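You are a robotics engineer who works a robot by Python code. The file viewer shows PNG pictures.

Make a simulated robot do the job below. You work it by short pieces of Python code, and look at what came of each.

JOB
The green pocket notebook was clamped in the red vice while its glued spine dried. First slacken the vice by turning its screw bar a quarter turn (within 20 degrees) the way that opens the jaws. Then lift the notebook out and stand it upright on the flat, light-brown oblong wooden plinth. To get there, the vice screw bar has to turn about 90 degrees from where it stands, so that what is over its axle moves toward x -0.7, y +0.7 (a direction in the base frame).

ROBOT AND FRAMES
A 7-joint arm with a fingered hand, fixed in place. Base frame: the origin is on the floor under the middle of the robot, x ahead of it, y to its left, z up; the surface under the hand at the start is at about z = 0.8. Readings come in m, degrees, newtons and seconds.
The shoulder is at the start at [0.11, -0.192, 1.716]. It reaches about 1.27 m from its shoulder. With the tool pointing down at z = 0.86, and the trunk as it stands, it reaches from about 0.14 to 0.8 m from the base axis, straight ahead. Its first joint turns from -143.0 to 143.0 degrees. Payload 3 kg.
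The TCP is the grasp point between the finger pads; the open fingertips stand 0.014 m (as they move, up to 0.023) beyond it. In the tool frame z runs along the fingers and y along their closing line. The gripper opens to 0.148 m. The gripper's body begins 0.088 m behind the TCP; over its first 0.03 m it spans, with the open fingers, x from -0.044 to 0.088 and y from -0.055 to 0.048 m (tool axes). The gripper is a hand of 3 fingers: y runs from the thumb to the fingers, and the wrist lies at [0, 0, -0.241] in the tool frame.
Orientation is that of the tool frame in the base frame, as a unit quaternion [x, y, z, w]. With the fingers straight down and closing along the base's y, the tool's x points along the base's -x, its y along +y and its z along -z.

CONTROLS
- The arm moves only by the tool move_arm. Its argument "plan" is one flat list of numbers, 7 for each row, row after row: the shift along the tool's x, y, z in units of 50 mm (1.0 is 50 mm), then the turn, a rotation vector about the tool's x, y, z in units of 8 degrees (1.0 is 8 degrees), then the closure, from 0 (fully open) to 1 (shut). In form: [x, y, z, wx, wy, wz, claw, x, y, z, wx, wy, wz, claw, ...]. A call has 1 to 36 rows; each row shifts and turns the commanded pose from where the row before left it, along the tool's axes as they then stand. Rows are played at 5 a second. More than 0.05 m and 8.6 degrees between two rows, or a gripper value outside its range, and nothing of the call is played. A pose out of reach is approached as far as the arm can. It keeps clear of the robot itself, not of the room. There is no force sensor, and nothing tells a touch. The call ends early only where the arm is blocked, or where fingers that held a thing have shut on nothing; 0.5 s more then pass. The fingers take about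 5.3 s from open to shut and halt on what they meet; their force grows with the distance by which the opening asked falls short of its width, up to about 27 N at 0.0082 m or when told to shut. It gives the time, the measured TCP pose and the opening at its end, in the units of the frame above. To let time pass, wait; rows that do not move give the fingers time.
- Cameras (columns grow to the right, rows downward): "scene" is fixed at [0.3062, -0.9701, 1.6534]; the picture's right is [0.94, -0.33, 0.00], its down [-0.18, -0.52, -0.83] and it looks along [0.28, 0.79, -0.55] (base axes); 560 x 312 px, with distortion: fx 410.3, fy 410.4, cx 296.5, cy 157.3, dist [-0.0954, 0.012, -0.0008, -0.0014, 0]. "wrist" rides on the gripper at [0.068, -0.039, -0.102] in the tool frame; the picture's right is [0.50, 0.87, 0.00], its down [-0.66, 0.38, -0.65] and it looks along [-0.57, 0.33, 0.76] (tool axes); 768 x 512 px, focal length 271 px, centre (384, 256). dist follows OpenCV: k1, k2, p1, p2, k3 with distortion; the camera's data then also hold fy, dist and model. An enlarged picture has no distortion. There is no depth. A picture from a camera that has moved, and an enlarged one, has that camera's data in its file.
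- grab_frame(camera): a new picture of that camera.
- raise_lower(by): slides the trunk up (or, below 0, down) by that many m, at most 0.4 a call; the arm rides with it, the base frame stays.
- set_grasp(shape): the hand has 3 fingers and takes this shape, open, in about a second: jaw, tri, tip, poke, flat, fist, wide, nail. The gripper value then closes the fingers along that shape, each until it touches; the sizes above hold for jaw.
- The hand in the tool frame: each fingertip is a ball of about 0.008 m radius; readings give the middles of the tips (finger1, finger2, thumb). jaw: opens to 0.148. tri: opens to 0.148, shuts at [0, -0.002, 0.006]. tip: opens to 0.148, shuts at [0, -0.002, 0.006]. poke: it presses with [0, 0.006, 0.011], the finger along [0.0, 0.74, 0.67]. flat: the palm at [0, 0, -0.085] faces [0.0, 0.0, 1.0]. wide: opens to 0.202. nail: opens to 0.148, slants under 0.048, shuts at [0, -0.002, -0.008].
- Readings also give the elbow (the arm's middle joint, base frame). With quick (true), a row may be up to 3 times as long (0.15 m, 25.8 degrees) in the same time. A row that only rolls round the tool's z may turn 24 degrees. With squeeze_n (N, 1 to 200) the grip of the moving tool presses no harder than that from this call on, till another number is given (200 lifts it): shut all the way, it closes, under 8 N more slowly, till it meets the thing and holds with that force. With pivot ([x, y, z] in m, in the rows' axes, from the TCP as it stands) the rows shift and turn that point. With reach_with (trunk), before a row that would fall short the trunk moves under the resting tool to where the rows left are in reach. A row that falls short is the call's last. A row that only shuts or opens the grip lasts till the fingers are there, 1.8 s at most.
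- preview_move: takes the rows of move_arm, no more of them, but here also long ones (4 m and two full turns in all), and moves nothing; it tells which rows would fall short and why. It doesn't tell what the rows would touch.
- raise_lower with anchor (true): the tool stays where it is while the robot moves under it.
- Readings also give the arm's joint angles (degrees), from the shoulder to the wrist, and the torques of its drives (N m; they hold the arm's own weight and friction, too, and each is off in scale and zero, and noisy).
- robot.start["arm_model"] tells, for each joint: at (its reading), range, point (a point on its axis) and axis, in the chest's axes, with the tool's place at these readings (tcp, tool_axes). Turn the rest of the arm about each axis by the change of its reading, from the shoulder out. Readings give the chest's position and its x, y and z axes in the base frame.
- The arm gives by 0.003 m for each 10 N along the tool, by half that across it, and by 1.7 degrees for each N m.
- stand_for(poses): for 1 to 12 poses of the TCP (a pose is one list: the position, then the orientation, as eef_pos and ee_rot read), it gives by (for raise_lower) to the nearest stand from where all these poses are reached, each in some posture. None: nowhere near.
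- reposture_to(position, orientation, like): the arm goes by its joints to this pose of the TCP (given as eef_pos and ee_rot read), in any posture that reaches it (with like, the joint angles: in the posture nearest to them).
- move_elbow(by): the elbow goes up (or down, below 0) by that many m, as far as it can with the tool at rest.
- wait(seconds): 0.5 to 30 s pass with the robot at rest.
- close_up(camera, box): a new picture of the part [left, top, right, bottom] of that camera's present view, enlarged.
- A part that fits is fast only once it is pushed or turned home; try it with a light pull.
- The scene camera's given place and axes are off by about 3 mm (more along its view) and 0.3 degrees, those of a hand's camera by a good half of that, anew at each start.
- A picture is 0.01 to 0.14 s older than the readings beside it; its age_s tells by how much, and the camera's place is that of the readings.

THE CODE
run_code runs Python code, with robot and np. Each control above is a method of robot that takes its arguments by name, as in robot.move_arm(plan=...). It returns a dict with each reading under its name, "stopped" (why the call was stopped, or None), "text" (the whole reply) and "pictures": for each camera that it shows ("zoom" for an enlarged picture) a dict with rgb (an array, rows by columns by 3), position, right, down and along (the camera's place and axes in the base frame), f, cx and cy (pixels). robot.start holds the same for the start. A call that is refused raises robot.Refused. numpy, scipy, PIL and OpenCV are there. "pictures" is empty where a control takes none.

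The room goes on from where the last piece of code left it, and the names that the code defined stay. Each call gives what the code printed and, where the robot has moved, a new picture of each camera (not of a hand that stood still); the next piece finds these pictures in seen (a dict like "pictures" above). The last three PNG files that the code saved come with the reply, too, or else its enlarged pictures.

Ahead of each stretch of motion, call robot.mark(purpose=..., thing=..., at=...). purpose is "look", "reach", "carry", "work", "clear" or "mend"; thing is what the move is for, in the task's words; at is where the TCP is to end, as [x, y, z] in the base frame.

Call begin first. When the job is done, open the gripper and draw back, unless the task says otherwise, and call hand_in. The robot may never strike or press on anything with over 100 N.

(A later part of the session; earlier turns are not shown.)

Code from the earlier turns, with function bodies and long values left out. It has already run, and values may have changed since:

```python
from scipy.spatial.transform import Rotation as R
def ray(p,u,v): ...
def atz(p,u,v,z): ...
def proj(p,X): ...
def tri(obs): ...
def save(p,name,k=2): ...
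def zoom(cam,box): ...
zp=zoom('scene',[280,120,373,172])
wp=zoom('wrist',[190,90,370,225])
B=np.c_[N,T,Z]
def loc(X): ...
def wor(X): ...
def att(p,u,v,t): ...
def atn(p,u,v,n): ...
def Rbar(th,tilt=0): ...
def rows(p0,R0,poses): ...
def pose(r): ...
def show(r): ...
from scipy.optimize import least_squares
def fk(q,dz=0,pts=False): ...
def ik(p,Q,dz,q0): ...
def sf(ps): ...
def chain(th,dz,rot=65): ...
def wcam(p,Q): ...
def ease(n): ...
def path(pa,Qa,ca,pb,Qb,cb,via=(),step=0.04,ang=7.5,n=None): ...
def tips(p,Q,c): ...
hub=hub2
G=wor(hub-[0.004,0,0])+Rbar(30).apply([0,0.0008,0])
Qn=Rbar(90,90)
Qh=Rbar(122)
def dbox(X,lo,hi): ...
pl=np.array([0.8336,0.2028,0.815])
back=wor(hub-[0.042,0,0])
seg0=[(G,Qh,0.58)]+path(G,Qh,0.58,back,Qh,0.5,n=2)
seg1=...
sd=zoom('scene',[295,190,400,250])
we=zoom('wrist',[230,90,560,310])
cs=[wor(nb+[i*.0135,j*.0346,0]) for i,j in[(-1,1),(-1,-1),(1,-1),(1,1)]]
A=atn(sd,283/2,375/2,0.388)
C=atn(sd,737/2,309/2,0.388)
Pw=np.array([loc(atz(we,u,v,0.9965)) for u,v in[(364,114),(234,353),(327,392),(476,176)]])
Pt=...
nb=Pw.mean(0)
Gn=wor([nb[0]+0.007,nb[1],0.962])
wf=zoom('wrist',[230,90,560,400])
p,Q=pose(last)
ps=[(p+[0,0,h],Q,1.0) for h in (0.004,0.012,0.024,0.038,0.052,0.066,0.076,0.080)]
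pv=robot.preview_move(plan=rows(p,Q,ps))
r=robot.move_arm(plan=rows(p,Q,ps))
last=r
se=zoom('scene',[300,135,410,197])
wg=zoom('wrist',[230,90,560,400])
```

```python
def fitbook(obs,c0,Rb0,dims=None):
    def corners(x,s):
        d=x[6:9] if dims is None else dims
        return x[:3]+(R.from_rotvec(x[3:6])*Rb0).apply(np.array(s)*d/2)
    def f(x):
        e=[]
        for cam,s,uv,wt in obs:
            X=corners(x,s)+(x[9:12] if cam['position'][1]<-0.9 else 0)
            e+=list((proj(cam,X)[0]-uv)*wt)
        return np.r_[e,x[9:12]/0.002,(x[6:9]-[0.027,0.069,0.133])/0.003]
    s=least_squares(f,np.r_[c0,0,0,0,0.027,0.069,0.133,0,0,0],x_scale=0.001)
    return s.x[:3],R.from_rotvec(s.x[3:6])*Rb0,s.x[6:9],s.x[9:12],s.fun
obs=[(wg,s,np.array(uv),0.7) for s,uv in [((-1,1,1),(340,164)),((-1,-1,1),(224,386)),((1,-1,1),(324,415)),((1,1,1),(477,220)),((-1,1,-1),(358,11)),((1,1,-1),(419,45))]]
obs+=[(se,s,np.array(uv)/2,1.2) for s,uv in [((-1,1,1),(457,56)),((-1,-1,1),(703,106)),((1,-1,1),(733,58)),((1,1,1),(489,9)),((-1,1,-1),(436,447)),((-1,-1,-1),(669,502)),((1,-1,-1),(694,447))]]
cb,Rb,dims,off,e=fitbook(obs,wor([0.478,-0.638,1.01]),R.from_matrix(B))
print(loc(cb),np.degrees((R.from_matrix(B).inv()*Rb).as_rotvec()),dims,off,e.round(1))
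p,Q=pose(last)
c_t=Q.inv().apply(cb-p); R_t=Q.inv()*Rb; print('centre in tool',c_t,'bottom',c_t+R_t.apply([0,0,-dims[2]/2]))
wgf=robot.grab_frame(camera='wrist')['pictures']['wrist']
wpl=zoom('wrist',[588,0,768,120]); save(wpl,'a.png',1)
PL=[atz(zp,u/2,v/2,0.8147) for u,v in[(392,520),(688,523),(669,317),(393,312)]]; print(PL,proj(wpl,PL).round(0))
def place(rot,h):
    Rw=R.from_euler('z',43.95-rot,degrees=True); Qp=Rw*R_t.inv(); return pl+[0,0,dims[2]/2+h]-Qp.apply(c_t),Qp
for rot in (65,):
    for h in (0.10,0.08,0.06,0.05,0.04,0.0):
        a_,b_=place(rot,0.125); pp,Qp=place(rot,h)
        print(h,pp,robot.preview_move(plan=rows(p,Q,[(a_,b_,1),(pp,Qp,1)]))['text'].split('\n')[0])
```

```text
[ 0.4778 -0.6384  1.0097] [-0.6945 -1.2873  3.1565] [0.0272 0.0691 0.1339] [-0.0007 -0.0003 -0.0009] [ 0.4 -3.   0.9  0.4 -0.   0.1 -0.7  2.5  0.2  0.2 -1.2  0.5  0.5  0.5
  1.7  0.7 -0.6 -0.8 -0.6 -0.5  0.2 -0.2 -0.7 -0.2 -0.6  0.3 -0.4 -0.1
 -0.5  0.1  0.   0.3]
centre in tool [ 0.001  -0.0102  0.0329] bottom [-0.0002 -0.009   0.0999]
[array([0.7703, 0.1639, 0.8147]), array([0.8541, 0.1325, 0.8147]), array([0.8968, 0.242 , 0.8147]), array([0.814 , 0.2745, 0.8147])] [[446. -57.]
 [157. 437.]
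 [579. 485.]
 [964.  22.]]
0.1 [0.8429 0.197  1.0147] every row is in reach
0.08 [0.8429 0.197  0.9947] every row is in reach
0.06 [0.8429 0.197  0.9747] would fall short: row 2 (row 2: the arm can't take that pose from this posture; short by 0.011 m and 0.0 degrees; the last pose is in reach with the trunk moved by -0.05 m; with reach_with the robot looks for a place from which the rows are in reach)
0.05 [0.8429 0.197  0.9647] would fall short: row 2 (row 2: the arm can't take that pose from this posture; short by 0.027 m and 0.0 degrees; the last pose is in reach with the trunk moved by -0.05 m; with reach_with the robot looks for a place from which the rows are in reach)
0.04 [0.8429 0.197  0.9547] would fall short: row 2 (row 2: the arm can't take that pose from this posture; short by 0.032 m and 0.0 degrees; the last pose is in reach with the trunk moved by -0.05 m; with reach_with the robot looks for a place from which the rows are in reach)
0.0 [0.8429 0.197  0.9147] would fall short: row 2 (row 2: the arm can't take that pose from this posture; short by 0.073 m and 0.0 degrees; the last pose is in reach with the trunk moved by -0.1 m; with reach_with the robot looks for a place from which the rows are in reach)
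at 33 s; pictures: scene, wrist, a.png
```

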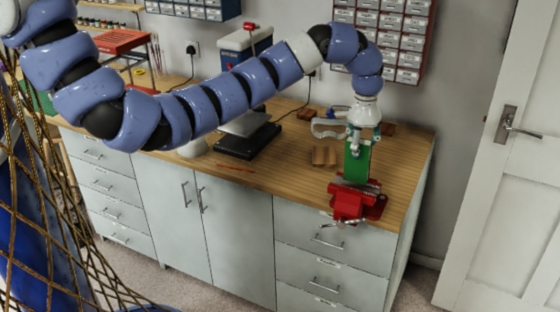

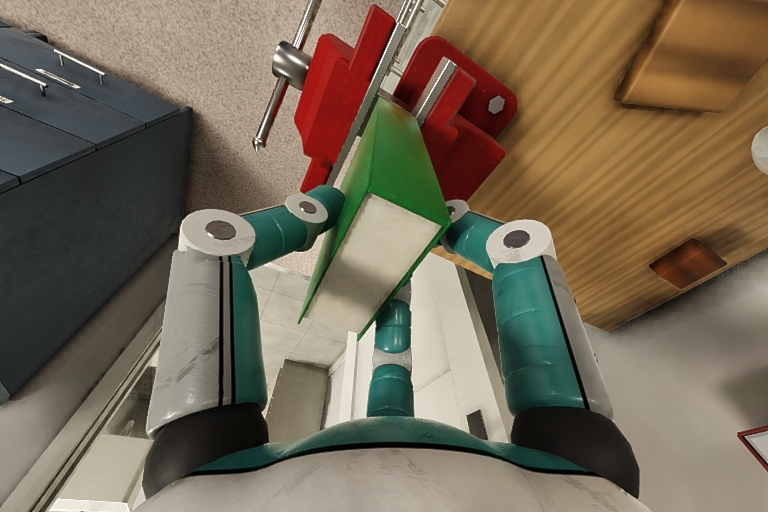

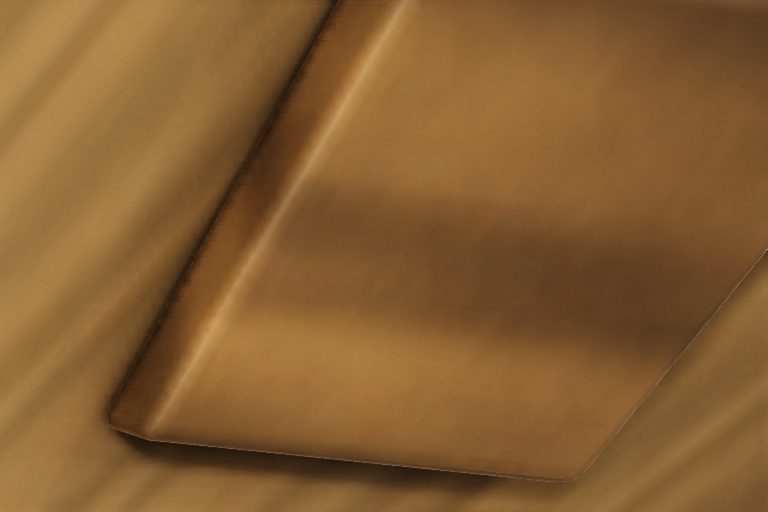

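```python
print(tri([(zp,344,261.5),(wpl,146,440)]),tri([(zp,334.5,158.5),(wpl,578,483),(wp,386,464)]))
pa,Qa=place(65.3,0.12)
ps=path(p,Q,1,pa,Qa,1,step=0.03,ang=6)
pv=robot.preview_move(plan=rows(p,Q,ps)); print(len(ps),pv['text'])
assert pv['text'].startswith('every')
robot.mark(purpose='carry',thing='green pocket notebook',at=[float(x) for x in place(65.3,0)[0]])
r=robot.move_arm(plan=rows(p,Q,ps)); show(r); last=r
assert r['stopped'] is None and r['finger_gap']>0.025 and np.linalg.norm(np.array(r['eef_pos'])-pa)<0.008
r=robot.raise_lower(by=-0.1); show(r); last=r
se=zoom('scene',[272,112,377,171]); save(se,'c.png',2)
wg=zoom('wrist',[230,60,560,370]); save(wg,'a.png',1)
```

```text
(array([0.8521, 0.1275, 0.8184]), [0.00040834867488295714, 0.00040834867488299373]) (array([0.8964, 0.2426, 0.8136]), [0.0009612946630523932, 0.0002958151635787135, 0.0012212740229565638])
14 every row is in reach
fingertips at the last pose, as now bent (base frame): [[0.854, 0.204, 1.032], [0.847, 0.19, 1.032], [0.814, 0.21, 1.028]]
t 36.4 stopped None pos [0.8436 0.1966 1.0335] loc [ 0.7438 -0.4439  1.0335]
axes(loc) rows x,y,z [[0.929, 0.37, 0.012], [0.37, -0.929, -0.018], [0.004, 0.022, -1.0]]
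finger_gap 0.0324
fingertips [[0.0117, 0.0079, 0.0022], [-0.0038, 0.0083, 0.0021], [0.0002, -0.0303, 0.0058]]
joint angles [-13.5, 28.2, -9.6, 1.3, -0.6, -30.0, 57.0]
joint torques [-0.26, 20.08, 0.73, 5.77, 0.02, 0.06, -0.28]
elbow [0.6266, 0.0552, 1.386]
chest position [0.0037, 0.0, 1.5312]
t 38.2 stopped None pos [0.8429 0.1971 0.9355] loc [ 0.7436 -0.4431  0.9355]
axes(loc) rows x,y,z [[0.929, 0.37, 0.012], [0.37, -0.929, -0.018], [0.004, 0.022, -1.0]]
finger_gap 0.0324
fingertips [[0.0117, 0.0079, 0.0022], [-0.0038, 0.0083, 0.0021], [0.0002, -0.0303, 0.0058]]
joint angles [-12.6, 28.3, -10.2, 1.3, -0.7, -30.0, 57.2]
joint torques [-0.77, 19.5, -1.83, 8.19, 0.15, -0.2, -0.27]
elbow [0.6286, 0.0528, 1.2854]
chest position [0.0037, -0.0003, 1.431]
at 38 s; pictures: scene, wrist, c.png, a.png
```

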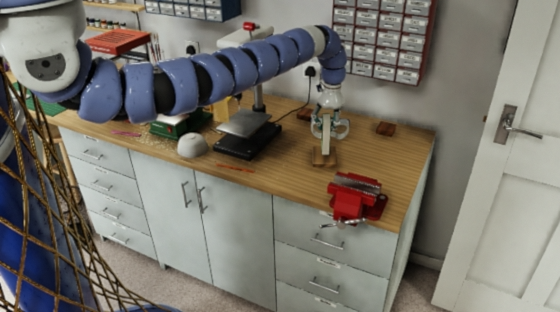

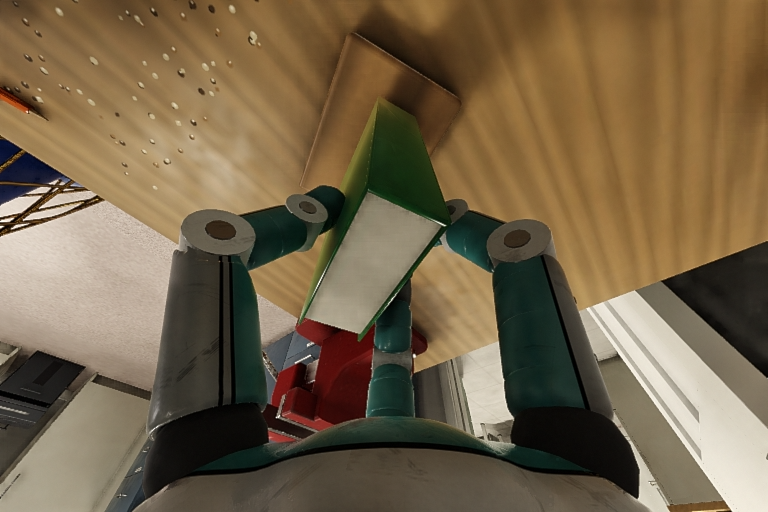

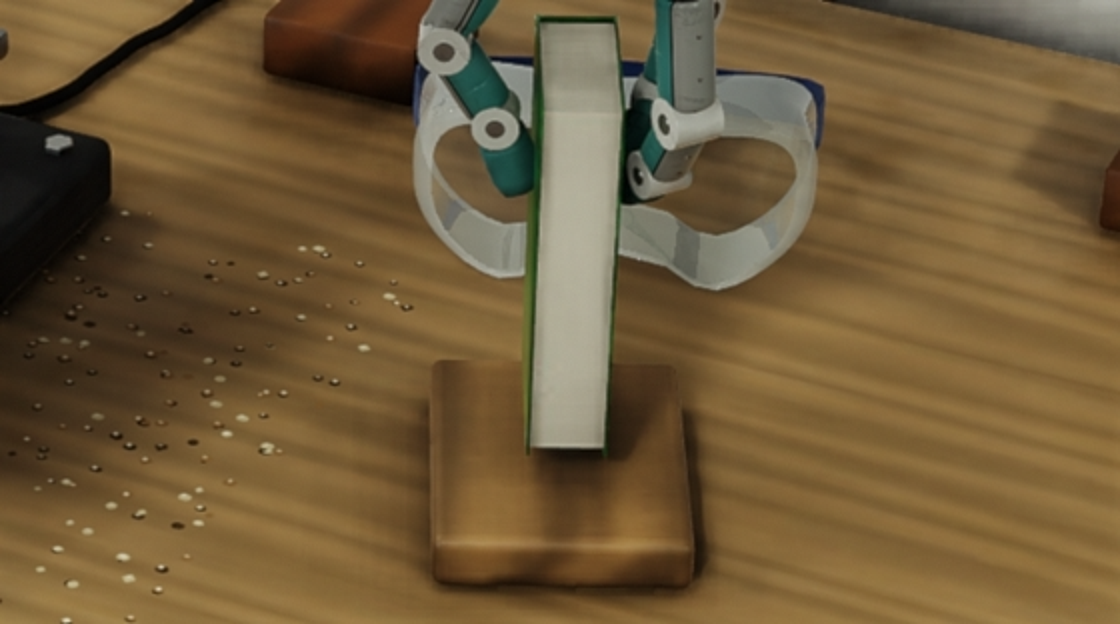

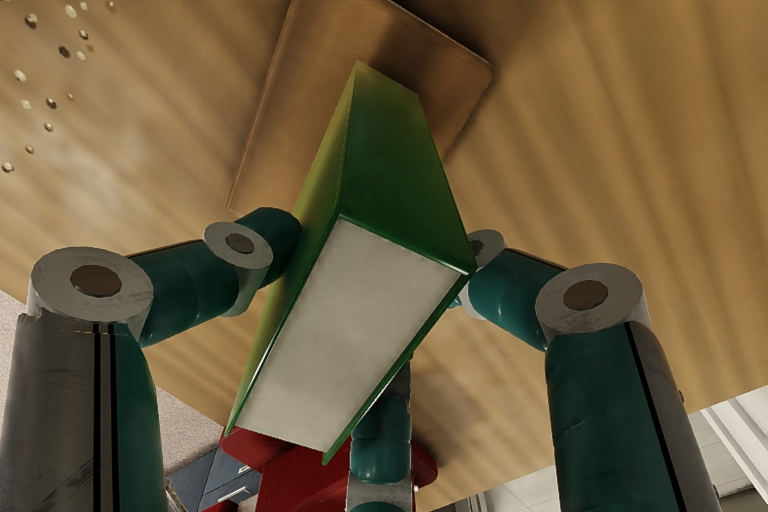

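```python
p,Q=pose(last)
obs=[(wg,s,np.array(uv),0.7) for s,uv in [((-1,1,1),(338,209)),((-1,-1,1),(224,436)),((1,-1,1),(326,465)),((1,1,1),(477,268)),((-1,1,-1),(358,60)),((1,1,-1),(418,94))]]
obs+=[(se,s,np.array(uv)/2,1.2) for s,uv in [((-1,1,1),(537,16)),((-1,-1,1),(540,111)),((1,-1,1),(624,113)),((1,1,1),(617,17)),((-1,-1,-1),(528,455)),((1,-1,-1),(606,457))]]
cb,Rb,d2,off,e=fitbook(obs,p+Q.apply(c_t),Q*R_t,dims=np.array([0.0272,0.0691,0.1337]))
print(cb,Rb.apply([0,0,1]),Rb.as_euler('zyx',degrees=True),off,e.round(1)); print('foot',cb+Rb.apply([0,0,-0.1337/2]))
w=seen['wrist']
for a_,b_ in [((393,312),(353,33)),((669,317),(461,99)),((392,520),(301,187))]: print(tri([(zp,a_[0]/2,a_[1]/2),(w,*b_)]))
# plinth thickness from its near face
top=atz(zp,540/2,522/2,0.815); o,d=ray(zp,540/2,568/2); nn=np.array([0.365,0.931,0]); print(top,o+d*((top-o)@nn)/(d@nn))
```

```text
[0.8329 0.2023 0.9037] [0.0023 0.0061 1.    ] [-20.9765   0.1346  -0.3469] [ 0.001  -0.0013 -0.0002] [ 0.9 -1.7  0.9  0.3 -1.  -0.1 -0.5  1.8 -0.2  0.  -0.7  0.1 -0.8 -0.
  0.9  0.8  0.3  0.2 -0.9 -0.1 -0.2 -0.3  0.4 -0.8  0.5 -0.7 -0.1  0.
  0.   0. ]
foot [0.8327 0.2018 0.8368]
(array([0.8123, 0.2692, 0.8181]), [0.00047842893962409607, 0.00047842893962406793])
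(array([0.8931, 0.2393, 0.8163]), [0.002254978791434218, 0.0022549787914340697])
(array([0.7693, 0.1598, 0.8175]), [0.0006491179260763222, 0.0006491179260763805])
[0.812  0.1476 0.815 ] [0.8126 0.1473 0.798 ]
at 38 s; pictures: none, as the robot has not moved
```

```python
ps=[(p-[0,0,h],Q,1.0) for h in (0.006,0.012,0.016,0.019,0.0212)]
pv=robot.preview_move(plan=rows(p,Q,ps+[(p+[0,0,0.07],Q,1)])); print(pv['text'])
assert pv['text'].startswith('every')
robot.mark(purpose='carry',thing='green pocket notebook',at=[float(x) for x in ps[-1][0]])
r=robot.move_arm(plan=rows(p,Q,ps)); show(r); last=r
se2=zoom('scene',[272,112,377,171]); save(se2,'c.png',2)
wg2=zoom('wrist',[230,60,560,370]); save(wg2,'a.png',1)
pn,Qn2=pose(r)
X=[pn+(Qn2*Q.inv()).apply(cb+Rb.apply(np.array(s)*[0.0272,0.0691,0.1337]/2)-p) for s in [(-1,-1,-1),(1,-1,-1),(-1,1,1),(1,1,1)]]
print(X,2*proj(se2,np.array(X)+off))
```

```text
every row is in reach
fingertips at the last pose, as now bent (base frame): [[0.854, 0.204, 1.003], [0.848, 0.19, 1.003], [0.815, 0.21, 0.999]]
t 39.7 stopped None pos [0.8428 0.1963 0.9184] loc [ 0.743  -0.4436  0.9184]
axes(loc) rows x,y,z [[0.929, 0.369, 0.015], [0.369, -0.929, -0.019], [0.007, 0.023, -1.0]]
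finger_gap 0.0329
fingertips [[0.011, 0.0067, 0.0027], [-0.0038, 0.0083, 0.0021], [0.0002, -0.0303, 0.0058]]
joint angles [-16.3, 28.1, -7.6, 0.9, -0.2, -29.3, 55.7]
joint torques [-0.07, 3.23, 1.94, -6.84, -0.37, -0.44, -0.25]
elbow [0.6286, 0.0573, 1.2759]
chest position [0.0025, -0.001, 1.4303]
[array([0.8076, 0.174 , 0.8199]), array([0.833 , 0.1642, 0.8198]), array([0.8326, 0.2389, 0.9533]), array([0.858 , 0.2291, 0.9533])] [[526.4223 496.6753]
 [604.8683 497.8569]
 [534.7704  61.2691]
 [614.0567  62.2894]]
at 40 s; pictures: scene, wrist, c.png, a.png
```

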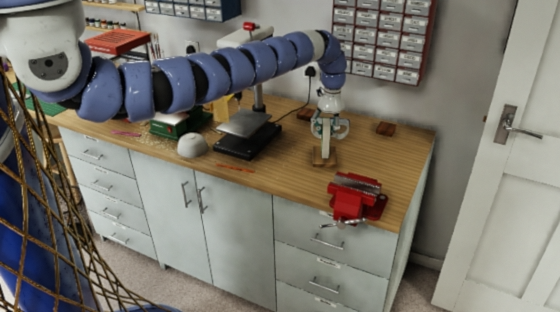

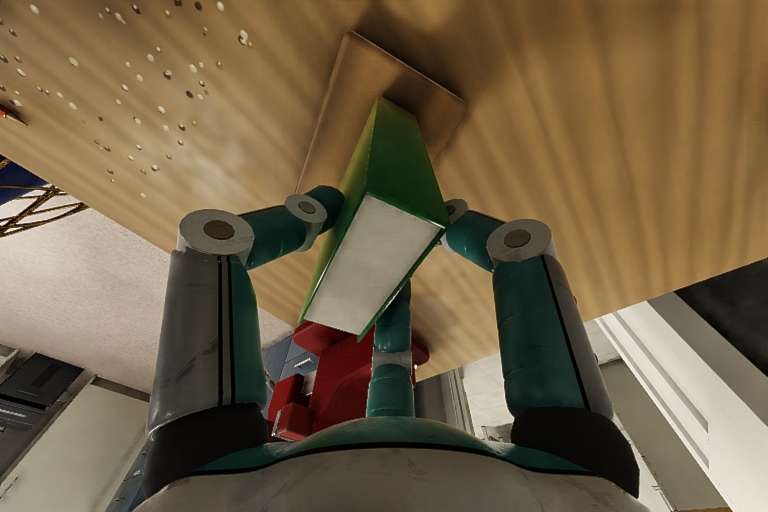

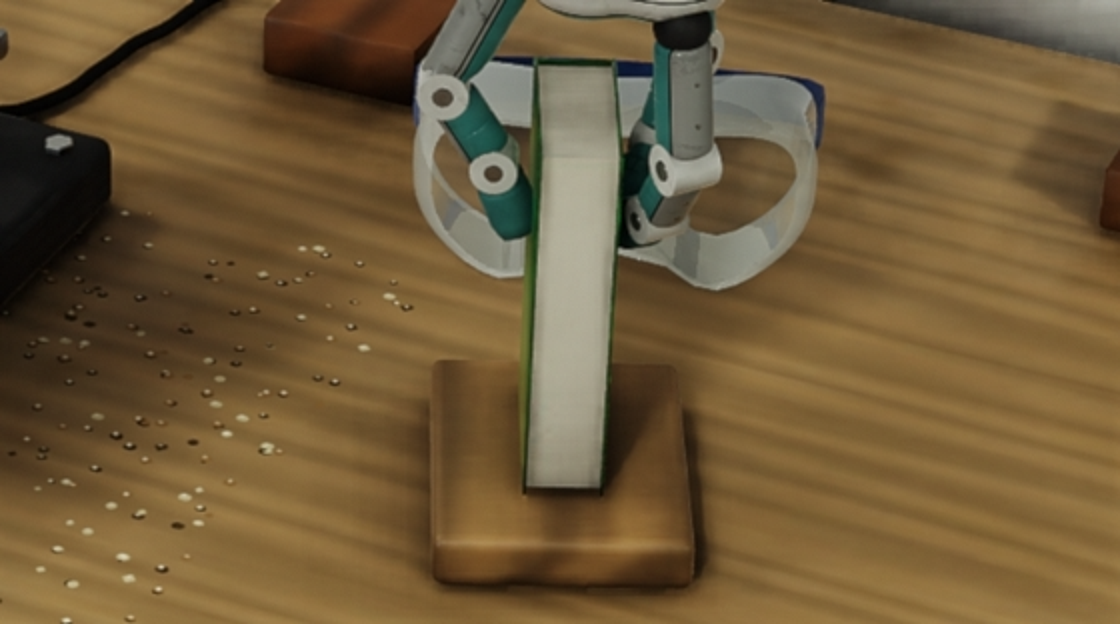

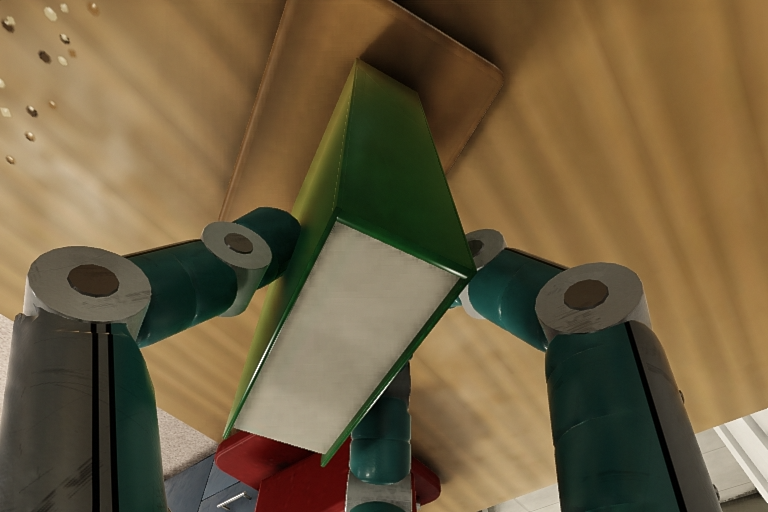

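```python
p,Q=pose(last)
ps=[(p+[0,0,0.0015],Q,0.97),(p+[0,0,0.0015],Q,0.65),(p+[0,0,0.0015],Q,0.45)]
up=path(p+[0,0,0.0015],Q,0.45,p+[-0.02,-0.02,0.13],Q,0.15,via=[p+[0,0,0.06],p+[0,0,0.11]],step=0.025)
pv=robot.preview_move(plan=rows(p,Q,ps+up)); print(pv['text'])
assert pv['text'].startswith('every')
robot.mark(purpose='clear',thing='green pocket notebook',at=[float(x) for x in up[-1][0]])
r=robot.move_arm(plan=rows(p,Q,ps+up)); show(r); last=r
se2=zoom('scene',[272,112,377,171]); save(se2,'c.png',2)
sd=zoom('scene',[295,190,400,250]); save(sd,'b.png',2)
```

```text
every row is in reach
fingertips at the last pose, as now bent (base frame): [[0.833, 0.185, 1.042], [0.828, 0.17, 1.041], [0.795, 0.19, 1.038]]
t 44.1 stopped None pos [0.8215 0.1782 1.0441] loc [ 0.7151 -0.4419  1.0441]
axes(loc) rows x,y,z [[0.929, 0.37, 0.014], [0.37, -0.929, -0.017], [0.006, 0.021, -1.0]]
finger_gap 0.1259
fingertips [[0.0611, 0.0351, 0.0057], [-0.0603, 0.0347, 0.0058], [-0.0003, -0.0709, 0.0062]]
joint angles [7.5, 31.1, -23.3, 1.8, 3.6, -33.0, 64.0]
joint torques [-1.05, 13.06, 0.8, 4.02, -0.06, -0.23, -0.2]
elbow [0.6183, 0.0057, 1.3623]
chest position [0.0036, 0.0005, 1.4296]
at 44 s; pictures: scene, wrist, c.png, b.png
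```

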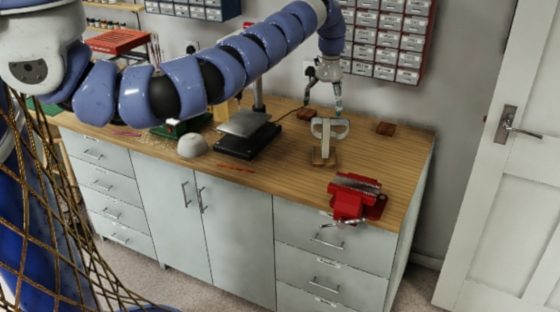

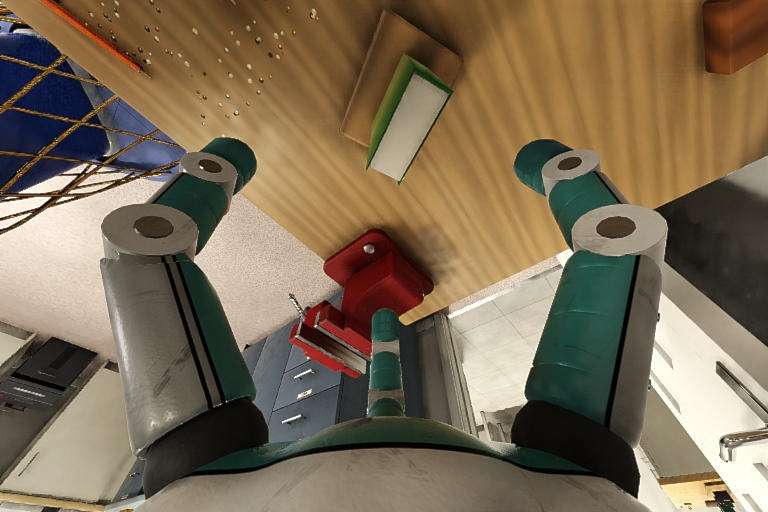

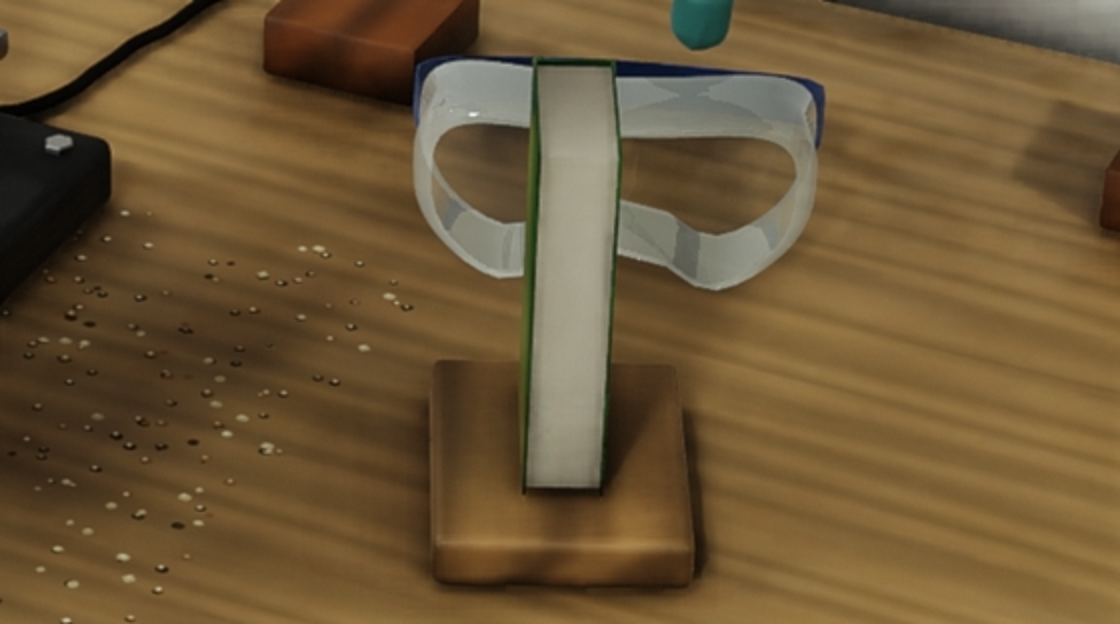

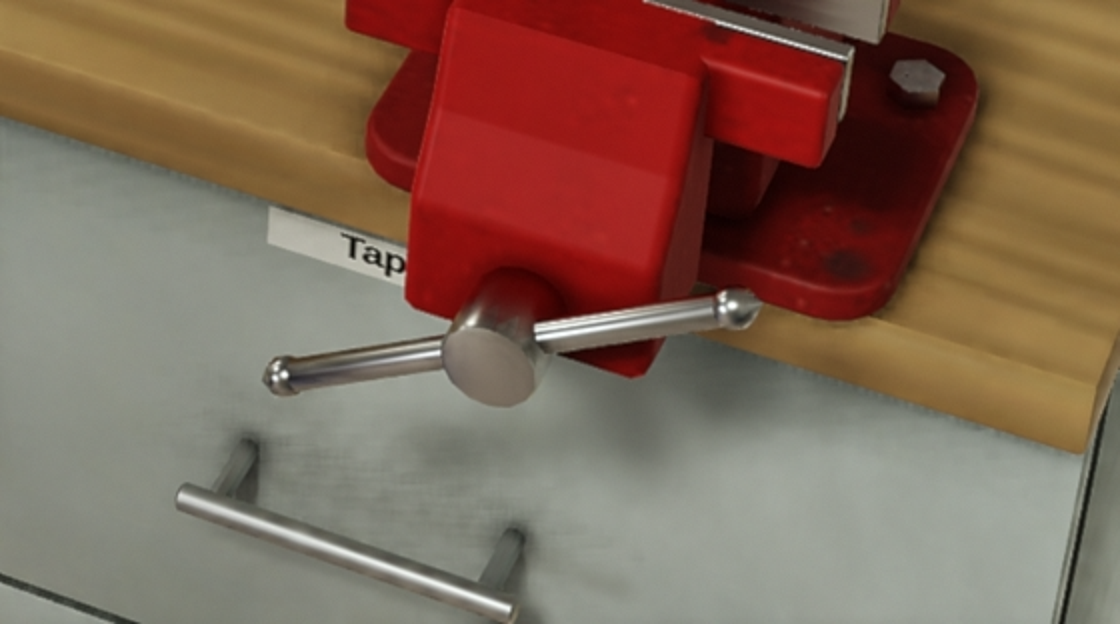

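Request:
hand_in()

```text
Handed in.
```

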